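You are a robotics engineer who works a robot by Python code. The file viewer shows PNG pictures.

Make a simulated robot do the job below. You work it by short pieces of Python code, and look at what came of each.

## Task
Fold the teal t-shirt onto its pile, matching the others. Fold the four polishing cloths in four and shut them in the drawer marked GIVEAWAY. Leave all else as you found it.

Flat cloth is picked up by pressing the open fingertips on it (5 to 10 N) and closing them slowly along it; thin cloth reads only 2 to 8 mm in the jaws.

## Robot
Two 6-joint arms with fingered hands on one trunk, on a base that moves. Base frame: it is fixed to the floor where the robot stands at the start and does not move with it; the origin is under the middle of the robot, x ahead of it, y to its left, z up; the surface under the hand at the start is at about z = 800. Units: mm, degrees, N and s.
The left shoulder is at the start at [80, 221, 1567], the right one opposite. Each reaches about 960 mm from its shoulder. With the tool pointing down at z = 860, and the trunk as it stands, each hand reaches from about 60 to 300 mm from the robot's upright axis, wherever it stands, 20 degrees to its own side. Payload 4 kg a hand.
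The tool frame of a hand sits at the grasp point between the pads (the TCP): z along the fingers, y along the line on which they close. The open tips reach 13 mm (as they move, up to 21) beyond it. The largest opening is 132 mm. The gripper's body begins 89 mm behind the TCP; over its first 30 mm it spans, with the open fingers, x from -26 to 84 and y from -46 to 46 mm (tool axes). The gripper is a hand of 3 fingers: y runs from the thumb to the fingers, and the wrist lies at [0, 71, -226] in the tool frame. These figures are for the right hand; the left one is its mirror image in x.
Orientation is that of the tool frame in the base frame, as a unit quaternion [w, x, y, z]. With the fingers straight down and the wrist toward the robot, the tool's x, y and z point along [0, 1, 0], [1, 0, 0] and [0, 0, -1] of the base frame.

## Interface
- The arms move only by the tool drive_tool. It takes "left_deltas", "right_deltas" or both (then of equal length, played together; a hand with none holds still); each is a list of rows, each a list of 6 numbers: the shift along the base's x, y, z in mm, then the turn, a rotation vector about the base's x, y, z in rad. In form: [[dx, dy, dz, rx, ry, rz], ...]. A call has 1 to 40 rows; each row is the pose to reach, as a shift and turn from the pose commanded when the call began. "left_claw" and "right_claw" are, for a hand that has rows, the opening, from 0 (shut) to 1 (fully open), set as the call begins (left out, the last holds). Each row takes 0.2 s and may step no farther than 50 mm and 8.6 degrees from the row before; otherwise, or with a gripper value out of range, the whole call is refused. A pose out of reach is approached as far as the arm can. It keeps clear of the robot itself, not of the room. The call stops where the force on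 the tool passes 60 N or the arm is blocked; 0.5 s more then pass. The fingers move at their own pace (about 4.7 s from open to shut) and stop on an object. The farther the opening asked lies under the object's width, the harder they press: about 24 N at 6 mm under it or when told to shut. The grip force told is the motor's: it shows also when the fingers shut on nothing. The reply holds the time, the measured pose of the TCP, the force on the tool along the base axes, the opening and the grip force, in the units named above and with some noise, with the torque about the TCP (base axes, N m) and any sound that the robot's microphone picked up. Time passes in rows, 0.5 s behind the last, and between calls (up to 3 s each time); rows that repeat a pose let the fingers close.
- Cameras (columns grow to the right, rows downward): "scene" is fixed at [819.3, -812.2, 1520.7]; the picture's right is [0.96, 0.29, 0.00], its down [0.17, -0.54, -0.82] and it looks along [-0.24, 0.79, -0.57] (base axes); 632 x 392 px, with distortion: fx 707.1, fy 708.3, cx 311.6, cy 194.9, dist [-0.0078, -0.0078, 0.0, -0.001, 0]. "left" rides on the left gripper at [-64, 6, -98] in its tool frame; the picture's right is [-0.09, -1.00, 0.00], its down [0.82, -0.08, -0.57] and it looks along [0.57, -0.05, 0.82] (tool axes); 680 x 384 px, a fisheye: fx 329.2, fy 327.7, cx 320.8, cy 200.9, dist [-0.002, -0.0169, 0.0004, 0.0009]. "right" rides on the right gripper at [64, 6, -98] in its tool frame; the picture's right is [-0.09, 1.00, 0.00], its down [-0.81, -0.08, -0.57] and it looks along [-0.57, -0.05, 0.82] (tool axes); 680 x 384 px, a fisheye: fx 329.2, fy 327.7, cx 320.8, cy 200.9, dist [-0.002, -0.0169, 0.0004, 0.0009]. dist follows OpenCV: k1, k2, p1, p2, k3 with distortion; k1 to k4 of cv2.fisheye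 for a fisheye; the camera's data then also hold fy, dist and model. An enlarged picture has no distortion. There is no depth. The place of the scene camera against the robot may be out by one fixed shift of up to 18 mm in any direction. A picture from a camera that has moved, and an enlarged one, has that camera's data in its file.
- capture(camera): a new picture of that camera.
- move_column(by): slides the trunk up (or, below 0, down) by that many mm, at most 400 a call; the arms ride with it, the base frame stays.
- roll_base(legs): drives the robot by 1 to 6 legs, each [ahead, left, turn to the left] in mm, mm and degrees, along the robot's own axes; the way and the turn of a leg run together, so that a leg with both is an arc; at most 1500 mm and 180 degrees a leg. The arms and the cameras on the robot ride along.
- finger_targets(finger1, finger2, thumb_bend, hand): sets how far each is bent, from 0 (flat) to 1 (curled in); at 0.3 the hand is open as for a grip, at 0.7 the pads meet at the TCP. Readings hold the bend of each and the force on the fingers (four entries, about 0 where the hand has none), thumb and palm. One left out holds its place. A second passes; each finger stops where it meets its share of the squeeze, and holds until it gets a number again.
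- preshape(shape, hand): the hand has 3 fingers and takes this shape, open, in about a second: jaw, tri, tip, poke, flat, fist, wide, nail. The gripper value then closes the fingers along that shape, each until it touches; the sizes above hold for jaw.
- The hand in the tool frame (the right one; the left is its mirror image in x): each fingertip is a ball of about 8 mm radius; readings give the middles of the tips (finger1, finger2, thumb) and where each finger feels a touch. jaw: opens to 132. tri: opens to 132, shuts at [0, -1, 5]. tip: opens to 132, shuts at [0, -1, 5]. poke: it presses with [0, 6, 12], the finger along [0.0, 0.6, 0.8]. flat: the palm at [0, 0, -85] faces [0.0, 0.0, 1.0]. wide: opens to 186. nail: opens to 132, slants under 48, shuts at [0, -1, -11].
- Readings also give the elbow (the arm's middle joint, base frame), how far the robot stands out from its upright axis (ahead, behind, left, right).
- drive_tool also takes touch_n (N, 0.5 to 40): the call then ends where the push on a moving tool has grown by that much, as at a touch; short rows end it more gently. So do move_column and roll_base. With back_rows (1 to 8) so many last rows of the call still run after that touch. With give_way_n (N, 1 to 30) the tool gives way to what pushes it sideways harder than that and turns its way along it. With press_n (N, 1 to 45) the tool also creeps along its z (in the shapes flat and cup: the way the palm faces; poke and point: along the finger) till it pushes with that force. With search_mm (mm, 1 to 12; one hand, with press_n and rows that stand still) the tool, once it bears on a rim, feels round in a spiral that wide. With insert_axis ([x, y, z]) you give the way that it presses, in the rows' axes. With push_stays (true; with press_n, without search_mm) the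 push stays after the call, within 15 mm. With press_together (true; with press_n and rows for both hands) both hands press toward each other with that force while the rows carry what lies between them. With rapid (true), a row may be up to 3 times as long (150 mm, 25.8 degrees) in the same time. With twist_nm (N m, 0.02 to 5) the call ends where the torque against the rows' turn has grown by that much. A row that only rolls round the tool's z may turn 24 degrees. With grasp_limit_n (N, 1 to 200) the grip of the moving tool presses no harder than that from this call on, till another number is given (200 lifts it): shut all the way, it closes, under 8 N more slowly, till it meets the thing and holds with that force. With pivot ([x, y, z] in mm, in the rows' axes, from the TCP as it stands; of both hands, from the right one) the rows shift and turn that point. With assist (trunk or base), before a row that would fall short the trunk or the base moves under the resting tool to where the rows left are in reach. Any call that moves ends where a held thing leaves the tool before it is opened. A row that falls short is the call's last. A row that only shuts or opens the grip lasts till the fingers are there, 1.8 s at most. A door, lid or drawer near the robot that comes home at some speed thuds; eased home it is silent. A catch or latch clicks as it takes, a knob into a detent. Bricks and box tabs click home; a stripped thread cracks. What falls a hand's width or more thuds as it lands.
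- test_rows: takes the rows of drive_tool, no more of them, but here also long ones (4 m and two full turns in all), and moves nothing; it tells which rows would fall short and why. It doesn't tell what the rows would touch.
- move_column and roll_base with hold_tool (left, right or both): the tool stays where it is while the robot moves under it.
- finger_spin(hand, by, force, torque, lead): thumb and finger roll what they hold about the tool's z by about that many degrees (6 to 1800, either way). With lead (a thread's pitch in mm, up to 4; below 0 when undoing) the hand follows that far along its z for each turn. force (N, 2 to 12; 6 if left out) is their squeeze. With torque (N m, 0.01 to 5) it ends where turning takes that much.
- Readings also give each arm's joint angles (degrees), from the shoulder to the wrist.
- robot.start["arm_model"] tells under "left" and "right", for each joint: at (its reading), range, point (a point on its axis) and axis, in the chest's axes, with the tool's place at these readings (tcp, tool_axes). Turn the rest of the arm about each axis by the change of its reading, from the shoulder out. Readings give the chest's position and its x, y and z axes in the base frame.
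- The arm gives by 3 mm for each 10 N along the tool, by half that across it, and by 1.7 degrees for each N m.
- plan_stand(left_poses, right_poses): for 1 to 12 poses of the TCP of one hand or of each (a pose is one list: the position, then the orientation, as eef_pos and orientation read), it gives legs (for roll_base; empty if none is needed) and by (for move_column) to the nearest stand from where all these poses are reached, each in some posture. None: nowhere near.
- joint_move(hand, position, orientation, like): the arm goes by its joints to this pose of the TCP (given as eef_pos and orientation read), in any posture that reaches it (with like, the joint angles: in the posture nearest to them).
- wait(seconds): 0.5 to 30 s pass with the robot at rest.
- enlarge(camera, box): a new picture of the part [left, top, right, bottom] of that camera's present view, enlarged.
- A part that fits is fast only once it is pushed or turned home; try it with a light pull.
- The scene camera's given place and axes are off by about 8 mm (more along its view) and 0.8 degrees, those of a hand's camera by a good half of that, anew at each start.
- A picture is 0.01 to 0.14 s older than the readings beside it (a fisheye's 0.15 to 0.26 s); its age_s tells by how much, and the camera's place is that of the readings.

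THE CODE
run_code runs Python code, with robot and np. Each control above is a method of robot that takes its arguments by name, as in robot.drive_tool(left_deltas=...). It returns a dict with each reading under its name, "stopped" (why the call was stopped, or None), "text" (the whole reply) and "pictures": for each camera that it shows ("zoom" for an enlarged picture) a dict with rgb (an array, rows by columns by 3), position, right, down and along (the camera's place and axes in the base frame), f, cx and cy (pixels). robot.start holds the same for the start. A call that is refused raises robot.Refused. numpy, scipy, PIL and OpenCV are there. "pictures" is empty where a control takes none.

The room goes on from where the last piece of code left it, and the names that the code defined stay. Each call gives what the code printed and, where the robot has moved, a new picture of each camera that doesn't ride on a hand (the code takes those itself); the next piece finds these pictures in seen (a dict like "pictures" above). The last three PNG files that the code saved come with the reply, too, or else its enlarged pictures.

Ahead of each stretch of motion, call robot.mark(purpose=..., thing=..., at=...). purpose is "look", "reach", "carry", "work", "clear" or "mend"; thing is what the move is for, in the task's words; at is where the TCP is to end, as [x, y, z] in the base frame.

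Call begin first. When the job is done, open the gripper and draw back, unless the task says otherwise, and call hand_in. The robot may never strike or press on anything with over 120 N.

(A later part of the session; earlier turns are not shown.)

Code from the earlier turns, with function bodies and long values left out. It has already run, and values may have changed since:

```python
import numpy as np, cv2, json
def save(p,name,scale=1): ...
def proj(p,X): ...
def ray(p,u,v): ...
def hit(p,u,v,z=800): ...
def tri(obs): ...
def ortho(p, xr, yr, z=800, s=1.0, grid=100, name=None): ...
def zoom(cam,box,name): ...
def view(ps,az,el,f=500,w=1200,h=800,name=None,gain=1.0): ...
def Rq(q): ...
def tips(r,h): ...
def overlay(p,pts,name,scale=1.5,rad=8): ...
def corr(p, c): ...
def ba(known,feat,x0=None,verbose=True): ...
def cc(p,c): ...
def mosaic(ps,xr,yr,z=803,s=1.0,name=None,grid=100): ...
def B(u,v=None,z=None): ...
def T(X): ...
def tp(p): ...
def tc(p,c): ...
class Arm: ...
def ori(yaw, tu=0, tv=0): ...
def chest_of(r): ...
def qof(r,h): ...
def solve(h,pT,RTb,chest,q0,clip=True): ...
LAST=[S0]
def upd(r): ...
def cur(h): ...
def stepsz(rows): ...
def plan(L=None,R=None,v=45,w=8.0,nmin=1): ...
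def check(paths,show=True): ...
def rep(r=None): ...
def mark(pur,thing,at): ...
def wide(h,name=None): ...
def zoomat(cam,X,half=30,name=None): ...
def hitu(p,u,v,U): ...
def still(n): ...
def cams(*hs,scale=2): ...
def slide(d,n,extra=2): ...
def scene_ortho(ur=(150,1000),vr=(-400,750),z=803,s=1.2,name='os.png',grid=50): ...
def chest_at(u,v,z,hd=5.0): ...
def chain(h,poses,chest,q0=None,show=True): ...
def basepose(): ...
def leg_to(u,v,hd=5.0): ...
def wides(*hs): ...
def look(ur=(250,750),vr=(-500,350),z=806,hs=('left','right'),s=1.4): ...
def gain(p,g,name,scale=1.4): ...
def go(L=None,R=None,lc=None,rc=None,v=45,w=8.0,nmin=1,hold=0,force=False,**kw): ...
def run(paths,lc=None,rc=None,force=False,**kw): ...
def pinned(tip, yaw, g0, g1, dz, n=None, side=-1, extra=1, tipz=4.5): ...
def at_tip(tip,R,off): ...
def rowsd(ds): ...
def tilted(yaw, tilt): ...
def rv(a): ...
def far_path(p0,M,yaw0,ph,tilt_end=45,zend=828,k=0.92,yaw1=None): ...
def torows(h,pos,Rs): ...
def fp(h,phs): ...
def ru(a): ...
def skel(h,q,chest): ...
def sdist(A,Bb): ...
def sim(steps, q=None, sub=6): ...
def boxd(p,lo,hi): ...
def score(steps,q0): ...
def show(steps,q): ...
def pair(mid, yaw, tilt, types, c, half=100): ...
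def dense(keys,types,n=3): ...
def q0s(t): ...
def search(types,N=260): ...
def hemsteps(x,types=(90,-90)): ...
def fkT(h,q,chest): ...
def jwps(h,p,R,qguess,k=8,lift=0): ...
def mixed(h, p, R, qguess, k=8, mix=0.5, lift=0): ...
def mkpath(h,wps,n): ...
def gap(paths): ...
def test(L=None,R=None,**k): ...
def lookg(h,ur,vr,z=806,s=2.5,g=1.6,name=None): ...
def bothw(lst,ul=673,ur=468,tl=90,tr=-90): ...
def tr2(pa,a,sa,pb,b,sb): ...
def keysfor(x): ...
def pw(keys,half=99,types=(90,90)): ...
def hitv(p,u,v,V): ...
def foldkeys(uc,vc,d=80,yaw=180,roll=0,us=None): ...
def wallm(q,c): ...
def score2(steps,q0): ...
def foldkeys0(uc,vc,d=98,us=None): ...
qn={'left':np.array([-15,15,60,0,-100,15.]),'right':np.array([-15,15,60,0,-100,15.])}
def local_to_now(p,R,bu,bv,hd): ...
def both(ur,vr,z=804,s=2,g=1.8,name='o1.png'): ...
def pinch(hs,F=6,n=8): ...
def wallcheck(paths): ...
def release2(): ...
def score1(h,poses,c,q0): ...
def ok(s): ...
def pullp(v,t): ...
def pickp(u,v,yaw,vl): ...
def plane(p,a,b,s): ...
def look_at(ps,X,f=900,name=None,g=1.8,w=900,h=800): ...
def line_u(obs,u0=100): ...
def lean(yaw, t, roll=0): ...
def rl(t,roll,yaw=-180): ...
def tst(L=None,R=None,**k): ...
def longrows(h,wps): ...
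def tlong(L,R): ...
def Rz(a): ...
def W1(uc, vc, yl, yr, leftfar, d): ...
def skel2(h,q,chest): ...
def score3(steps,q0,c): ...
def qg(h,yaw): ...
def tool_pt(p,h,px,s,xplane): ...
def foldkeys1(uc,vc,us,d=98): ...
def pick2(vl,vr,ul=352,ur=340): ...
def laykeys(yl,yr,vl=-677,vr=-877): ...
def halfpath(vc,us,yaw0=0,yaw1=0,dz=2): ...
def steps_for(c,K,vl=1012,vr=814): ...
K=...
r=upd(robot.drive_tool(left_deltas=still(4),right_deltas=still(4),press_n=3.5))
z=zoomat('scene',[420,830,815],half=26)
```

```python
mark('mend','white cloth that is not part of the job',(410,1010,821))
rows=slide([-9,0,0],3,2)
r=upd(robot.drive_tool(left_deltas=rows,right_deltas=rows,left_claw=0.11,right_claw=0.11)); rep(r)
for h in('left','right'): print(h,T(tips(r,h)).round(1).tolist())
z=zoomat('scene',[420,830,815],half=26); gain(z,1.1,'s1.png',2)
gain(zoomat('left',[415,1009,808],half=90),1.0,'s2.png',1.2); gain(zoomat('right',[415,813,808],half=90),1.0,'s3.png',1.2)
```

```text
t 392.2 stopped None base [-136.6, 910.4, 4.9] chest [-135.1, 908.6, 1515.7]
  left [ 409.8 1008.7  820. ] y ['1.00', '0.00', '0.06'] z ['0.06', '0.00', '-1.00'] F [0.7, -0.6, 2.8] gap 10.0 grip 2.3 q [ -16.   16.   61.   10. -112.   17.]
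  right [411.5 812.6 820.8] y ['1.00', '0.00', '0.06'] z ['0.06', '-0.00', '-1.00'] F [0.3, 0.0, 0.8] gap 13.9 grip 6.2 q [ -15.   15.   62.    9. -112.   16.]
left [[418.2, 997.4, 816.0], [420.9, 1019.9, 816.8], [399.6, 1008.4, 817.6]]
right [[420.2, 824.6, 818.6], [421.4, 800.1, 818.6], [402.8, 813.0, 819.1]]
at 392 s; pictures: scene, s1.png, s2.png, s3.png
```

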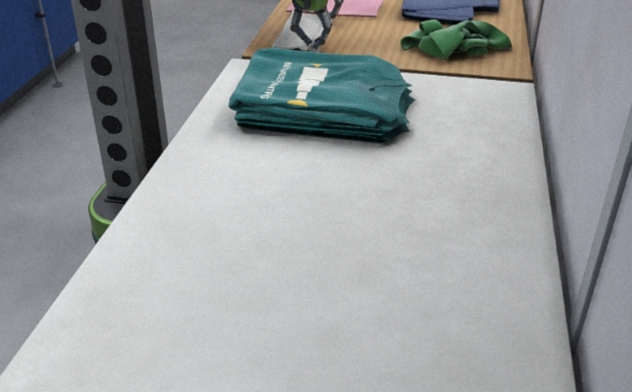

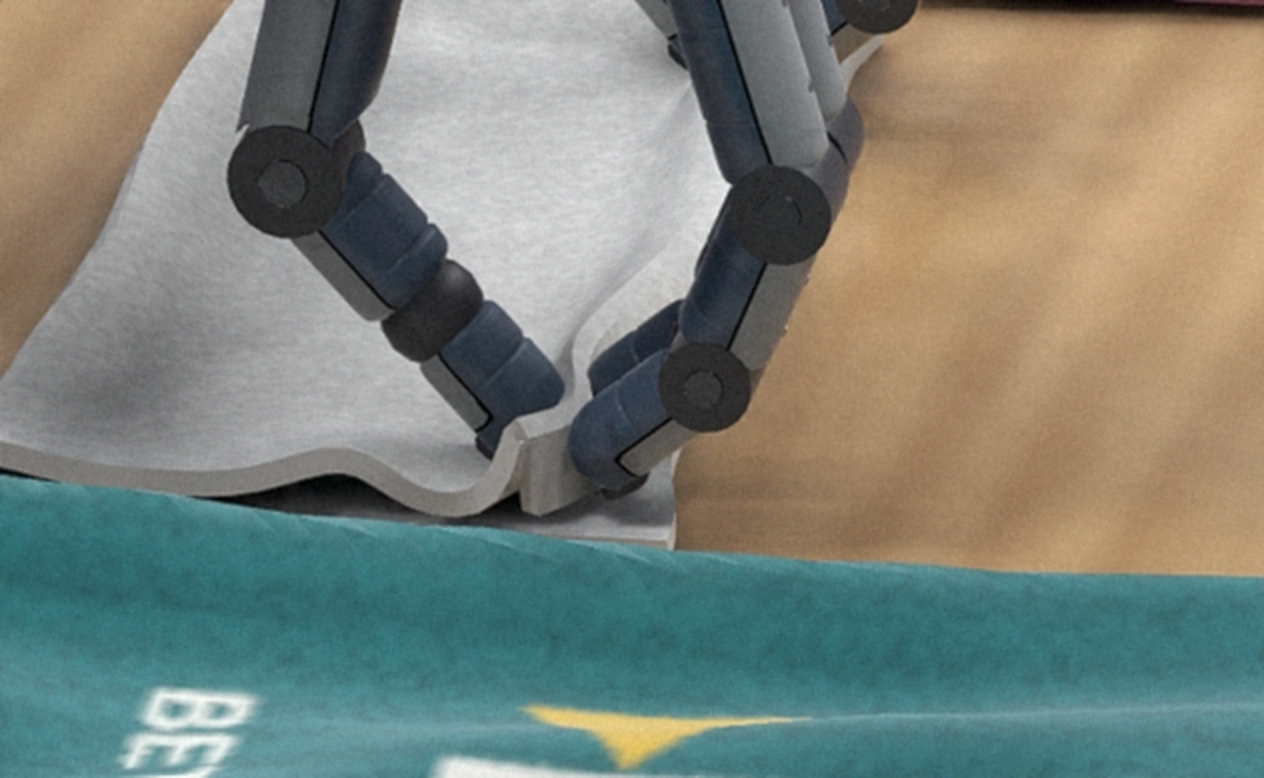

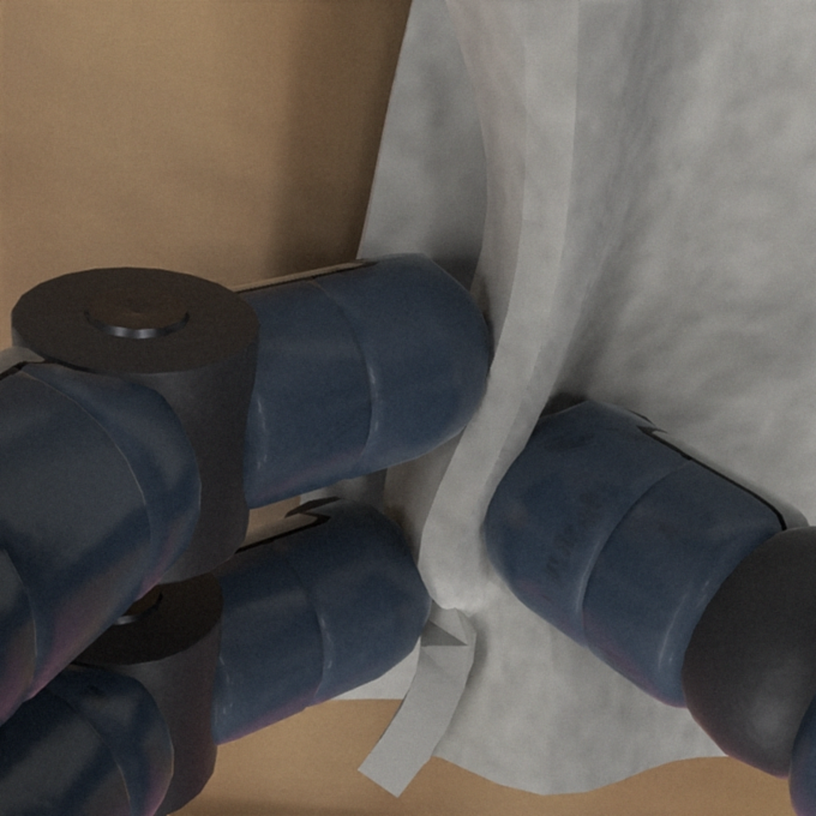

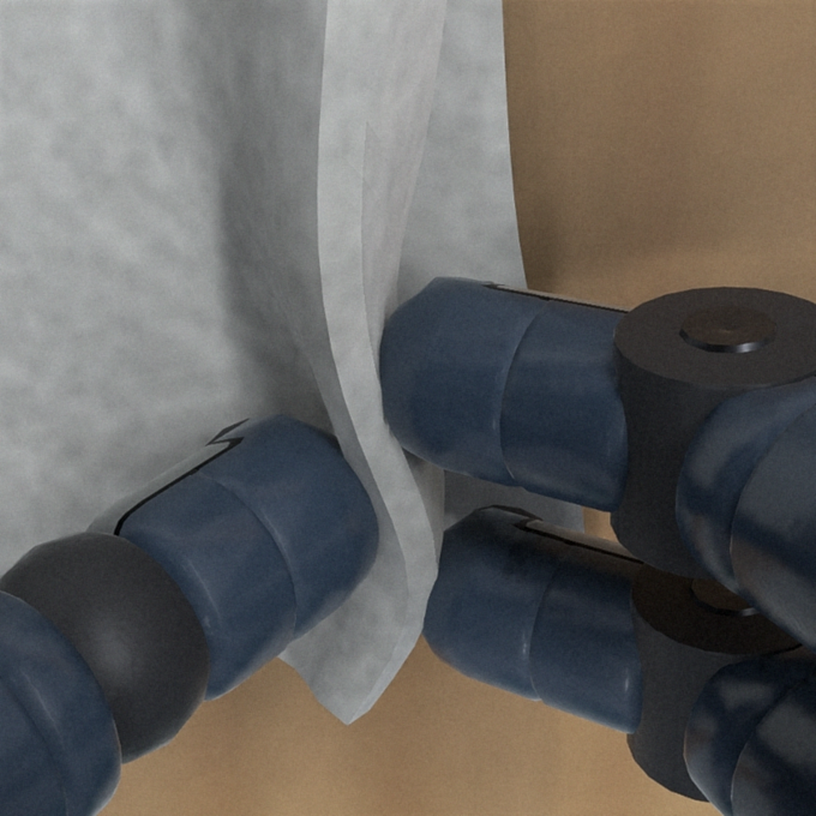

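```python
mark('mend','white cloth that is not part of the job',(255,1008,1062))
r=upd(robot.drive_tool(left_deltas=still(3),right_deltas=still(3),left_claw=0,right_claw=0,grasp_limit_n=12)); rep(r)
print(r['left_fingertips'],r['right_fingertips'])
pl,_=cur('left'); pr,_=cur('right')
K=[(404,850,17),(370,900,33),(318,940,47),(280,1000,61),(255,1062,73)]
L=[((u,pl[1]-1,z),ori(0,t)) for u,z,t in K]; R=[((u,pr[1]+0.5,z),ori(0,t)) for u,z,t in K]
go(L,R,v=22,w=6)
print(LAST[0]['left_fingertips'],LAST[0]['right_fingertips'])
z=zoomat('scene',[330,880,860],half=60); gain(z,1.1,'s1.png',2)
W=wides('left','right'); gain(W['left'],1.2,'s2.png',1); gain(W['right'],1.2,'s3.png',1)
```

```text
t 393.1 stopped None base [-136.6, 910.4, 4.9] chest [-135.0, 908.6, 1515.6]
  left [ 409.9 1008.8  819.9] y ['1.00', '0.00', '0.06'] z ['0.06', '0.00', '-1.00'] F [0.7, -0.3, 2.6] gap 8.5 grip 11.7 q [ -16.   16.   61.   10. -112.   17.]
  right [411.5 812.6 820.8] y ['1.00', '0.00', '0.06'] z ['0.06', '-0.00', '-1.00'] F [-0.1, -0.1, 1.1] gap 10.8 grip 12.1 q [ -15.   15.   62.    9. -112.   16.]
[[-12.4, 7.2, 3.2], [12.2, 8.9, 3.5], [-0.3, -10.3, 1.8]] [[11.7, 9.2, 3.1], [-11.9, 10.0, 3.7], [0.4, -8.8, 1.2]]
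t 398.5 stopped None base [-136.6, 910.4, 4.9] chest [-137.9, 908.4, 1515.6]
  left [ 254.3 1007.8 1062.8] y ['0.29', '-0.00', '0.96'] z ['0.96', '-0.01', '-0.29'] F [0.9, -1.2, 1.8] gap 5.8 grip 12.3 q [-74. -40. 135. -32. -86.  74.]
  right [ 255.1  813.9 1061.2] y ['0.29', '-0.00', '0.96'] z ['0.96', '0.00', '-0.29'] F [-1.1, -0.9, 0.0] gap 8.8 grip 12.2 q [-72. -41. 135. -31. -83.  72.]
[[-11.7, 8.5, 5.8], [12.1, 10.0, 5.2], [0.0, -7.6, 2.0]] [[11.7, 9.2, 3.1], [-12.4, 10.7, 5.2], [0.4, -8.1, 1.1]]
at 399 s; pictures: scene, s1.png, s2.png, s3.png
```

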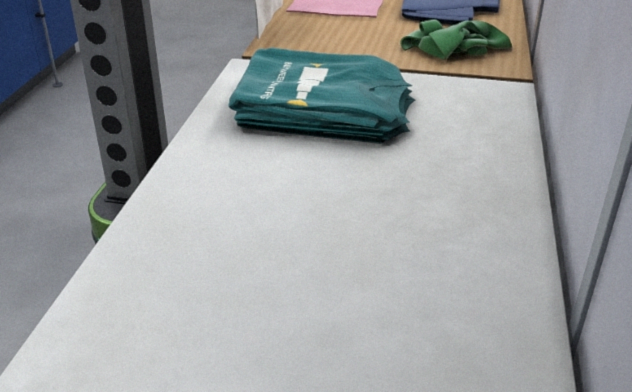

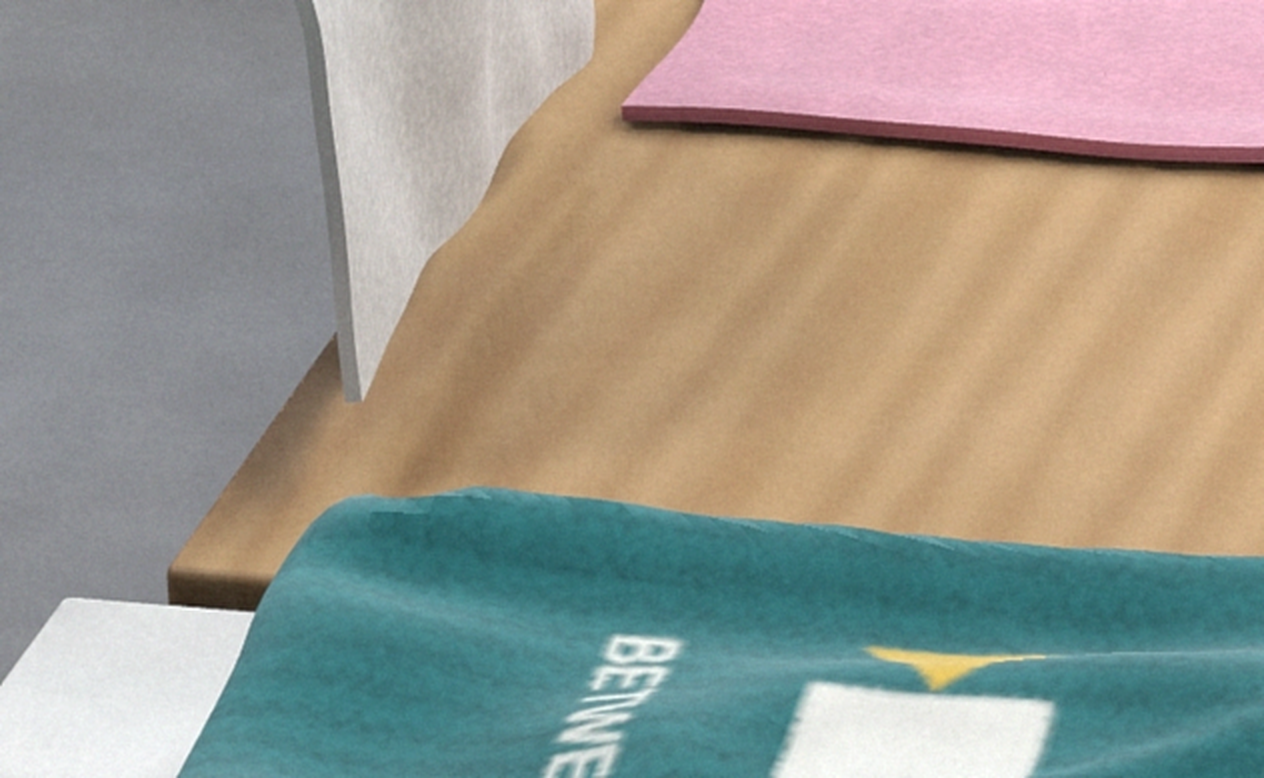

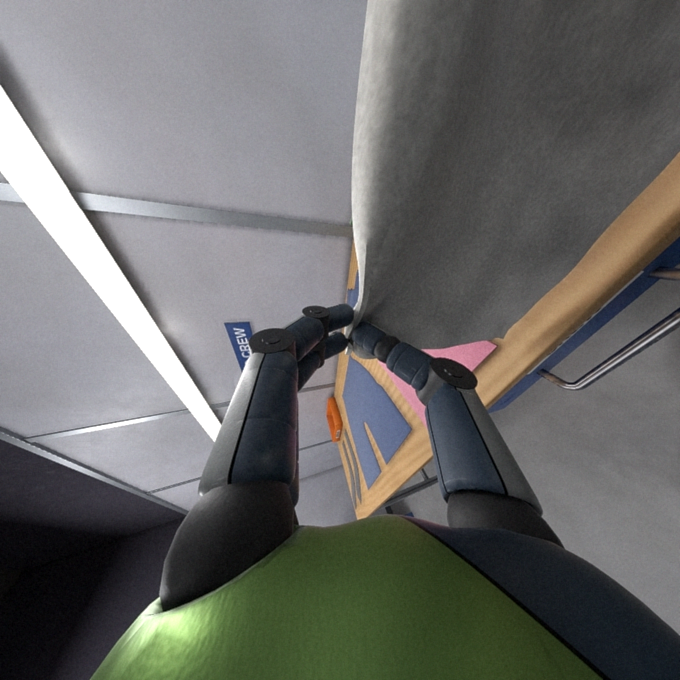

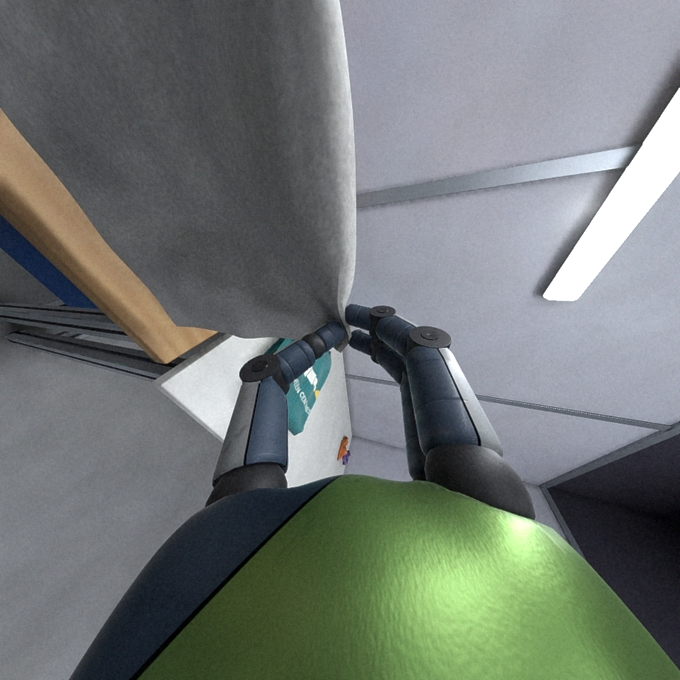

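```python
zt=tc(z,'scene')
print(hitv(zt,352/2,402/2,783), hitv(zt,590/2,60/2,1040), hitv(zt,305/2,5/2,783))
print(hit(zt,170/2,572/2,802))
pl,_=cur('left'); pr,_=cur('right')
K=[(226,1043,72),(250,1022,66),(300,992,57),(360,950,44),(420,903,31),(470,858,22),(500,830,18),(513,822,16)]
def wl(K):
    L=[];R=[]
    for i,(u,z,t) in enumerate(K):
        f=min(1,i/4); Z=Rz(-3*f); m=np.array([u,910.5+(901-910.5)*f,z]); sp=195
        L.append((m+Z@[0,sp/2,0],Z@ori(0,t))); R.append((m-Z@[0,sp/2,0],Z@ori(0,t)))
    return L,R
L,R=wl(K); print(tst(L,R,v=22,w=6)); rows,paths=plan(L,R,22,6); check(paths)
```

```text
[279.5 783.  830.4] [ 280.5 1040.   828.9] [272.2 783.  930.6]
[244.2 736.3 802. ]
every row is in reach
left n 22 max err 0 min margin 11 q min [ -82.  -40.   42.  -32. -104.   12.] max [-15.  29. 134.   5. -82.  82.] end [-15.  29.  42.   5. -94.  12.]
right n 22 max err 0 min margin 11 q min [ -81.  -42.   49.  -32. -104.   15.] max [-12.  25. 135.   6. -81.  81.] end [-12.  25.  49.   6. -97.  15.]
at 402 s; pictures: scene
```

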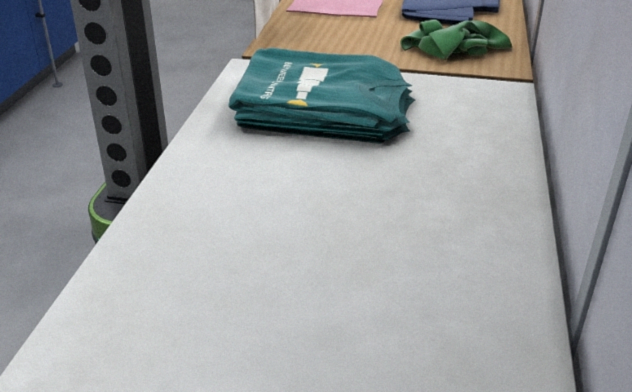

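```python
K=[(205,1050,73),(192,1022,71),(235,1008,66),(300,985,56),(360,945,44),(420,897,31),(463,853,22),(487,829,18),(497,821,16)]
def wl(K):
    L=[];R=[]
    for i,(u,z,t) in enumerate(K):
        f=np.clip((i-1)/4,0,1); Z=Rz(-3*f); m=np.array([u,910.5+(901-910.5)*min(1,i/3),z]); sp=195
        L.append((m+Z@[0,sp/2,0],Z@ori(0,t))); R.append((m-Z@[0,sp/2,0],Z@ori(0,t)))
    return L,R
L,R=wl(K); print(tst(L,R,v=20,w=6)); rows,paths=plan(L,R,20,6); check(paths)
mark('mend','white cloth that is not part of the job',L[-1][0])
go(L,R,v=20,w=6)
zs=tc(zoomat('scene',[400,905,805],half=48),'scene'); gain(zs,1.1,'s1.png',2)
W=both((220,580),(730,1090),z=806,s=1.8,g=1.1)
```

```text
every row is in reach
left n 30 max err 0 min margin 10 q min [ -97.  -40.   48.  -33. -103.   12.] max [-16.  25. 135.   5. -81.  96.] end [-16.  25.  48.   5. -97.  12.]
right n 30 max err 0 min margin 9 q min [ -98.  -43.   54.  -33. -103.   15.] max [-13.  21. 135.   6. -79.  98.] end [-13.  21.  54.   6. -98.  15.]
t 408.5 stopped None base [-136.6, 910.4, 4.9] chest [-134.2, 908.5, 1515.6]
  left [502.4 998.2 820.1] y ['0.96', '-0.05', '0.27'] z ['0.27', '-0.01', '-0.96'] F [-0.4, -0.2, 1.5] gap 5.5 grip 12.5 q [-16.  24.  51.   5. -98.  13.]
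  right [492.3 803.2 821.1] y ['0.96', '-0.05', '0.28'] z ['0.28', '-0.01', '-0.96'] F [-0.3, -0.8, 0.4] gap 6.6 grip 11.8 q [ -13.   20.   57.    6. -100.   15.]
at 408 s; pictures: scene, s1.png, o1.png
```

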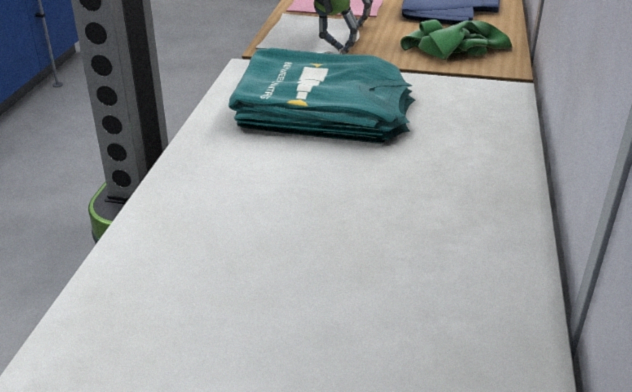

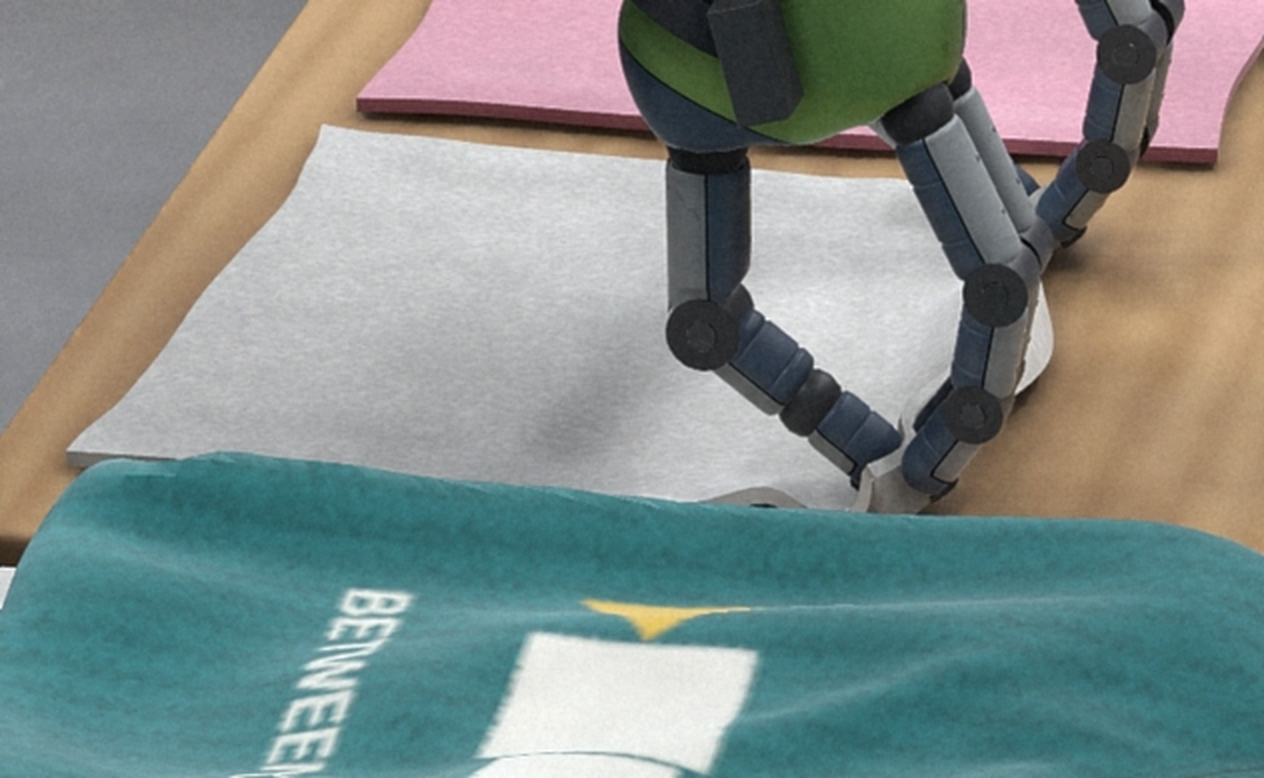

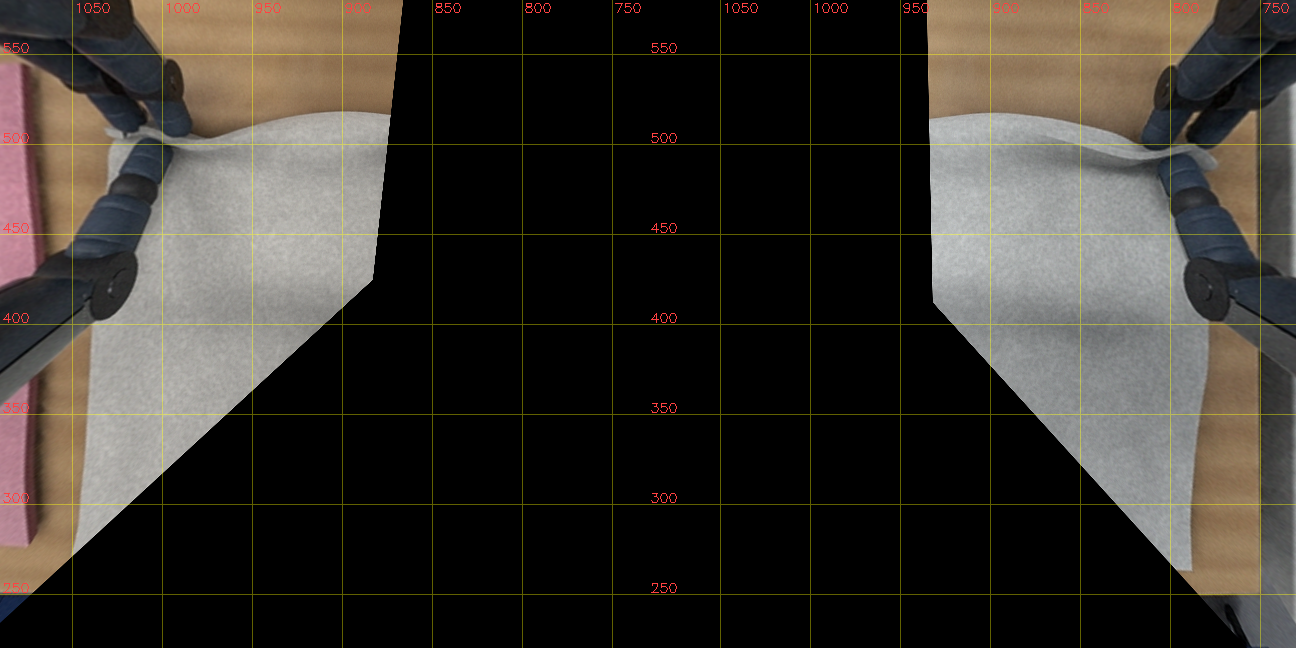

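```python
pl,Rl=cur('left'); pr,Rr=cur('right'); Z=Rz(-3)
K=[([6,0,2],15,2),([14,0,5],15,4),([34,0,7],18,6.5),([42,0,22],22,8),([30,0,65],28,10)]
L=[(pl+Z@np.array(d,float),Z@ori(0,t),s) for d,t,s in K]; R=[(pr+Z@np.array(d,float),Z@ori(0,t),s) for d,t,s in K]
mark('clear','white cloth that is not part of the job',L[-1][0])
go(L,R,lc=0.25,rc=0.25,nmin=11,v=30)
zs=tc(zoomat('scene',[400,905,805],half=48),'scene'); gain(zs,1.1,'s1.png',2)
ortho(zs,(220,580),(730,1090),z=807,s=2,grid=50,name='o2.png')
W=both((220,580),(730,1090),z=807,s=1.8,g=1.1)
```

```text
t 411.8 stopped None base [-136.6, 910.4, 4.9] chest [-134.6, 908.6, 1515.6]
  left [531.4 997.  884.9] y ['0.88', '-0.05', '0.47'] z ['0.46', '-0.03', '-0.89'] F [-0.2, -0.6, 1.1] gap 32.1 grip 0.0 q [ -16.   17.   72.    3. -100.   14.]
  right [521.6 801.7 886.3] y ['0.88', '-0.05', '0.47'] z ['0.47', '-0.03', '-0.88'] F [-0.7, -0.4, -0.3] gap 31.9 grip 0.1 q [ -14.   14.   76.    3. -101.   17.]
at 412 s; pictures: scene, s1.png, o2.png, o1.png
```

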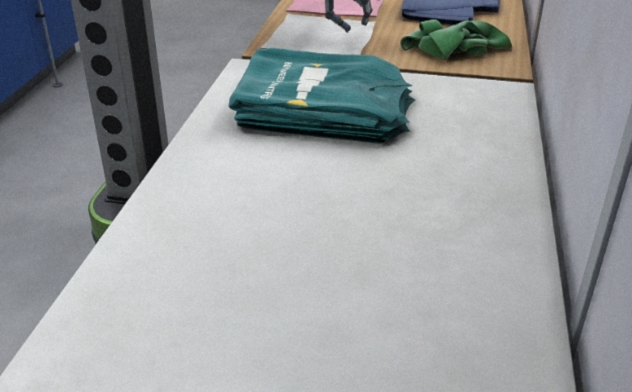

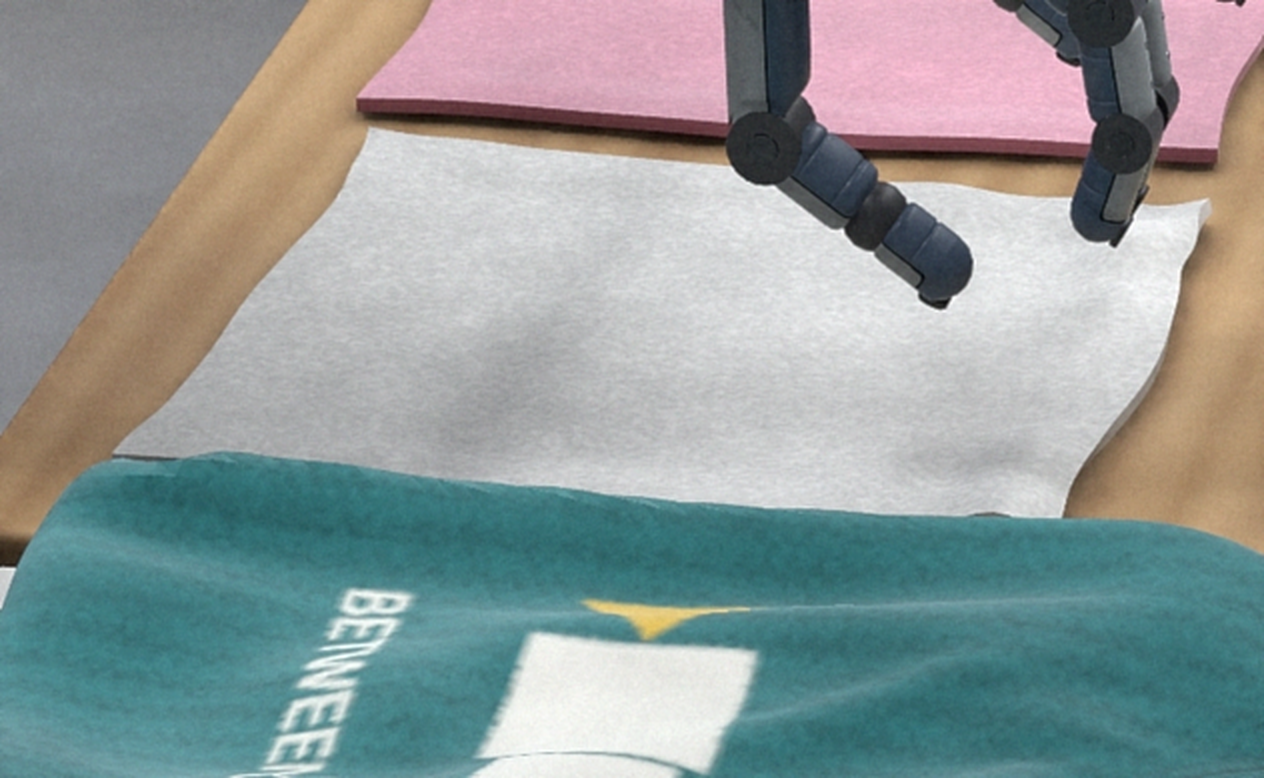

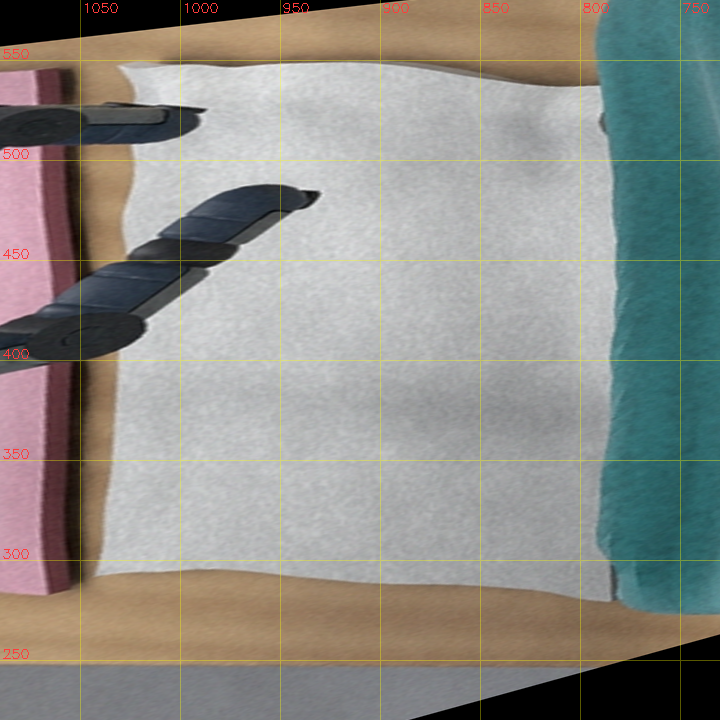

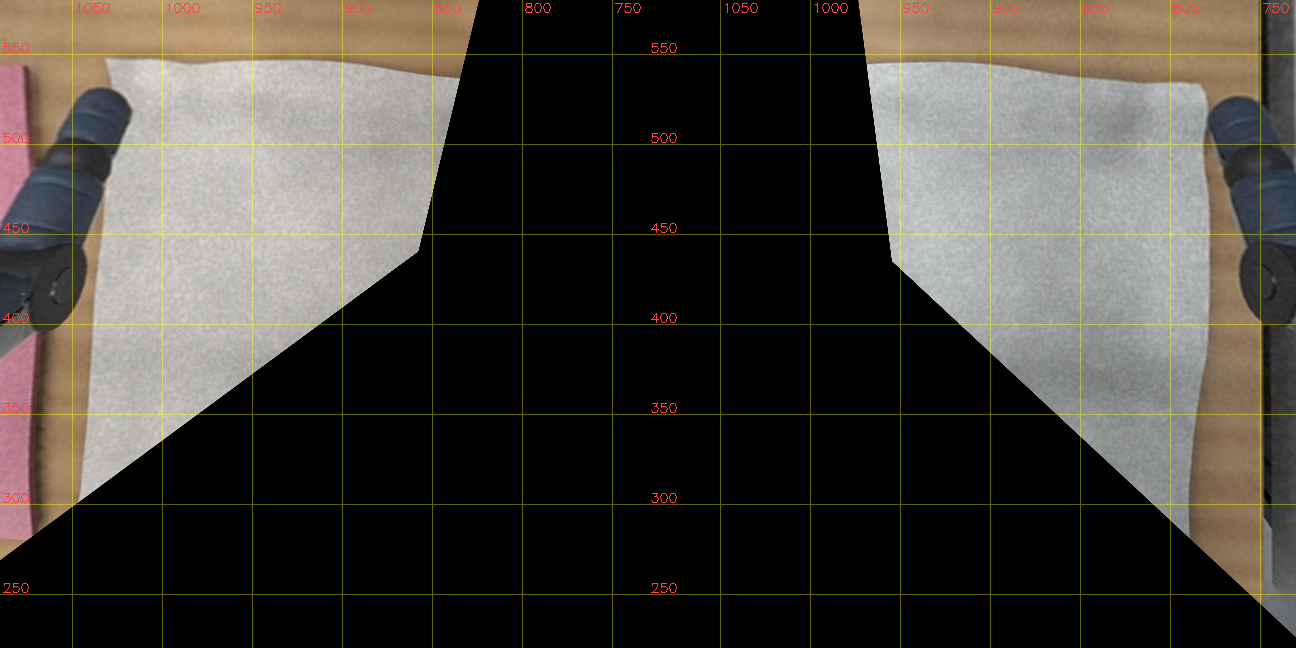

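```python
print([ (k,v) for k,v in LAST[0].items() if 'stand' in k or 'out' in k])
L=[((490,1030,965),ori(0,44))]; R=[((510,770,985),ori(0,44))]
print(tst(L,R))
mark('reach','orange polishing cloth',(627,-560,985))
go(L,R,lc=0.3,rc=0.3,v=35,grasp_limit_n=200)
b,h0=basepose()
l1=leg_to(-60,230,5)
d2=np.array([60,-410])-np.array([-60,230])
print(l1,d2)
r=upd(robot.roll_base(legs=[l1,[float(d2[0]),float(d2[1]),0.0]])); rep(r); print(basepose())
Wr,Fr=lookg('right',(450,950),(-1050,-450),z=815,s=1.8,g=1.3,name='o1.png')
gain(Wr,1.3,'s2.png',1.4)
```

```text
[('stands out', [630.0, 290.0, 310.0, 310.0]), ('right hand out of reach, approached as far as the arm can', 'row 8 (row 8: joint 5 at its end (1 is at the shoulder); short by 5.0 mm and 4.0 degrees)'), ("left joints allow a turn about the tool's z of", [180.0, -150.0]), ("right joints allow a turn about the tool's z of", [140.0, -190.0])]
every row is in reach
t 413.1 stopped None base [-136.6, 910.4, 4.9] chest [-135.4, 908.6, 1515.6]
  left [ 490.3 1029.8  965.1] y ['0.72', '0.00', '0.70'] z ['0.70', '-0.01', '-0.72'] F [-0.2, -0.9, 2.2] gap 38.1 grip 0.1 q [-16.  -1. 103.  -1. -98.  16.]
  right [510.4 769.7 985. ] y ['0.72', '-0.00', '0.69'] z ['0.69', '0.01', '-0.72'] F [-1.5, -0.5, -0.1] gap 39.1 grip 0.0 q [ -11.    2.  104.   -0. -102.   10.]
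[-2.6652643239785374, -688.8438032063426, 0.09999999999999964] [ 120 -640]
t 420.5 stopped None base [94.3, -408.6, 6.4] chest [94.0, -407.5, 1515.6]
  left [ 601.1 -288.8  965.6] y ['0.72', '0.02', '0.70'] z ['0.70', '0.01', '-0.72'] F [0.4, 0.0, 1.4] gap 38.1 grip 0.0 q [-16.  -1. 103.  -1. -98.  16.]
  right [ 627.6 -548.4  985.9] y ['0.72', '0.02', '0.69'] z ['0.69', '0.02', '-0.72'] F [-0.3, -0.9, -0.3] gap 39.1 grip 0.0 q [ -11.    2.  104.   -1. -102.   11.]
(array([  58.3, -415.3]), 6.4)
at 421 s; pictures: scene, o1.png, s2.png
```

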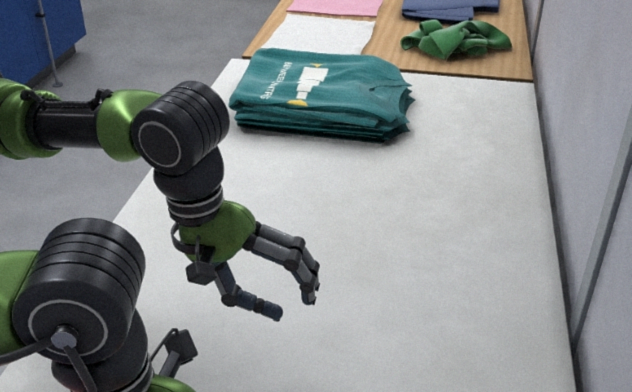

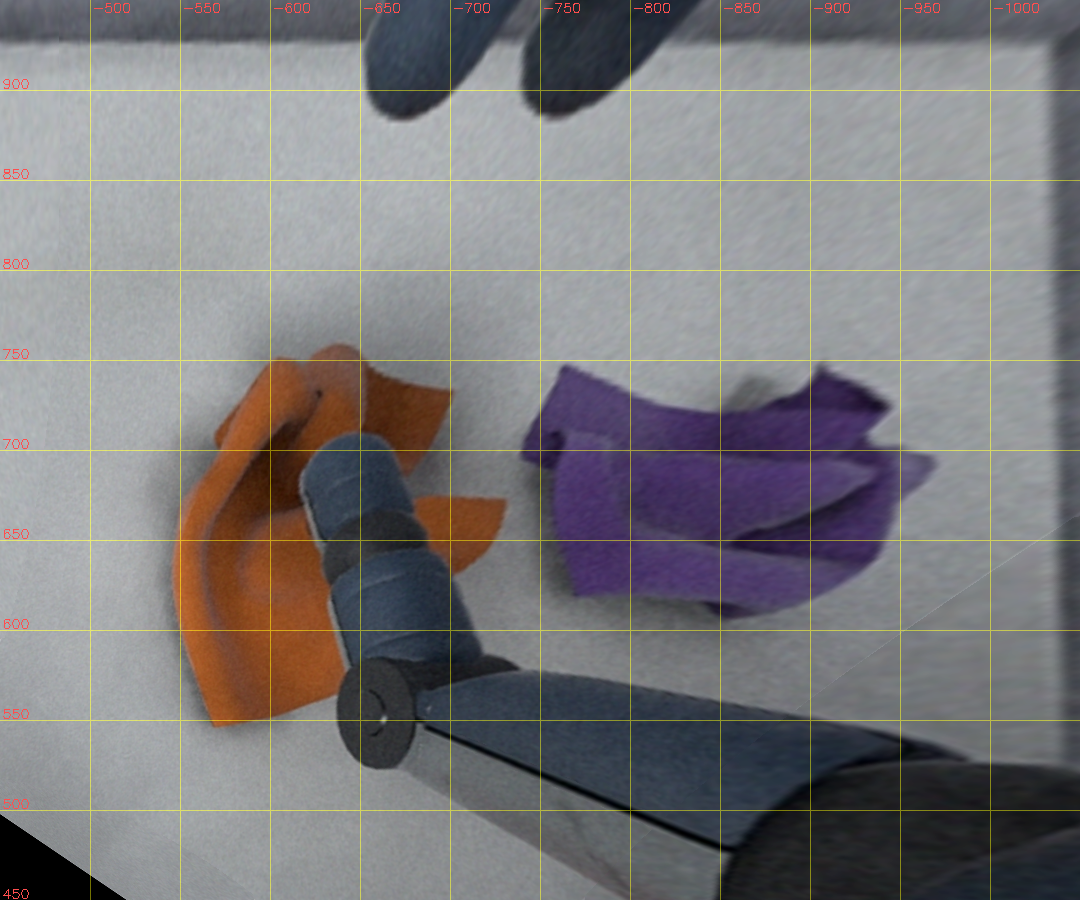

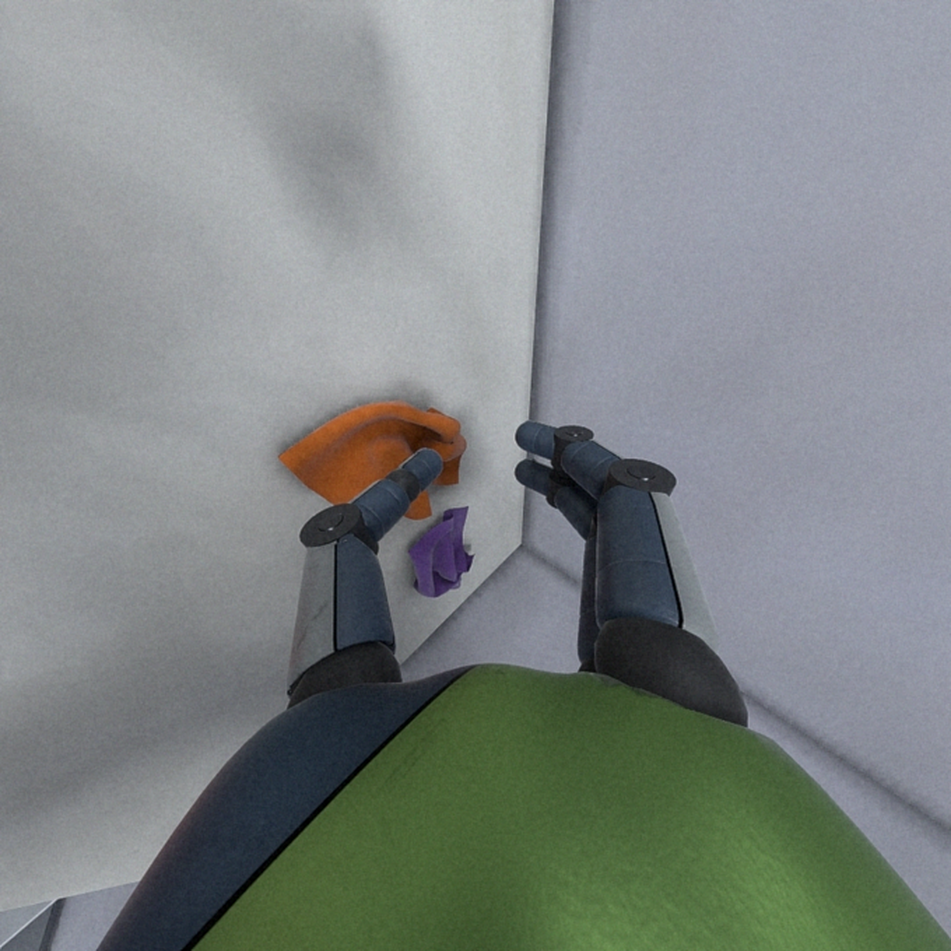

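```python
ZA=tc(zoomat('right',[640,-625,825],half=75),'right'); gain(ZA,1.4,'s1.png',1.6)
ZP=tc(zoomat('right',[680,-850,825],half=42),'right'); gain(ZP,1.9,'s2.png',1.6)
WA=Wr
# old stored pictures?
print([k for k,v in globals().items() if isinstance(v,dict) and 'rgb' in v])
```

```text
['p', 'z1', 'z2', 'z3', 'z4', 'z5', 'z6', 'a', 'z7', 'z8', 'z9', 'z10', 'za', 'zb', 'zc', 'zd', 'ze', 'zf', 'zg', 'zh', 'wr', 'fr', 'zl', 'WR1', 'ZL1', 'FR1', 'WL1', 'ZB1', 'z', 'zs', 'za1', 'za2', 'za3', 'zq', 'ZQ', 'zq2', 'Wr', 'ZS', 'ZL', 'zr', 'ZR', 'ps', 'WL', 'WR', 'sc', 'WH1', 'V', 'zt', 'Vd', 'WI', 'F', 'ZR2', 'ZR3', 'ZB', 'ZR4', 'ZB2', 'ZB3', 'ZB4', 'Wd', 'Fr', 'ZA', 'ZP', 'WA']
at 421 s; pictures: s1.png, s2.png
```

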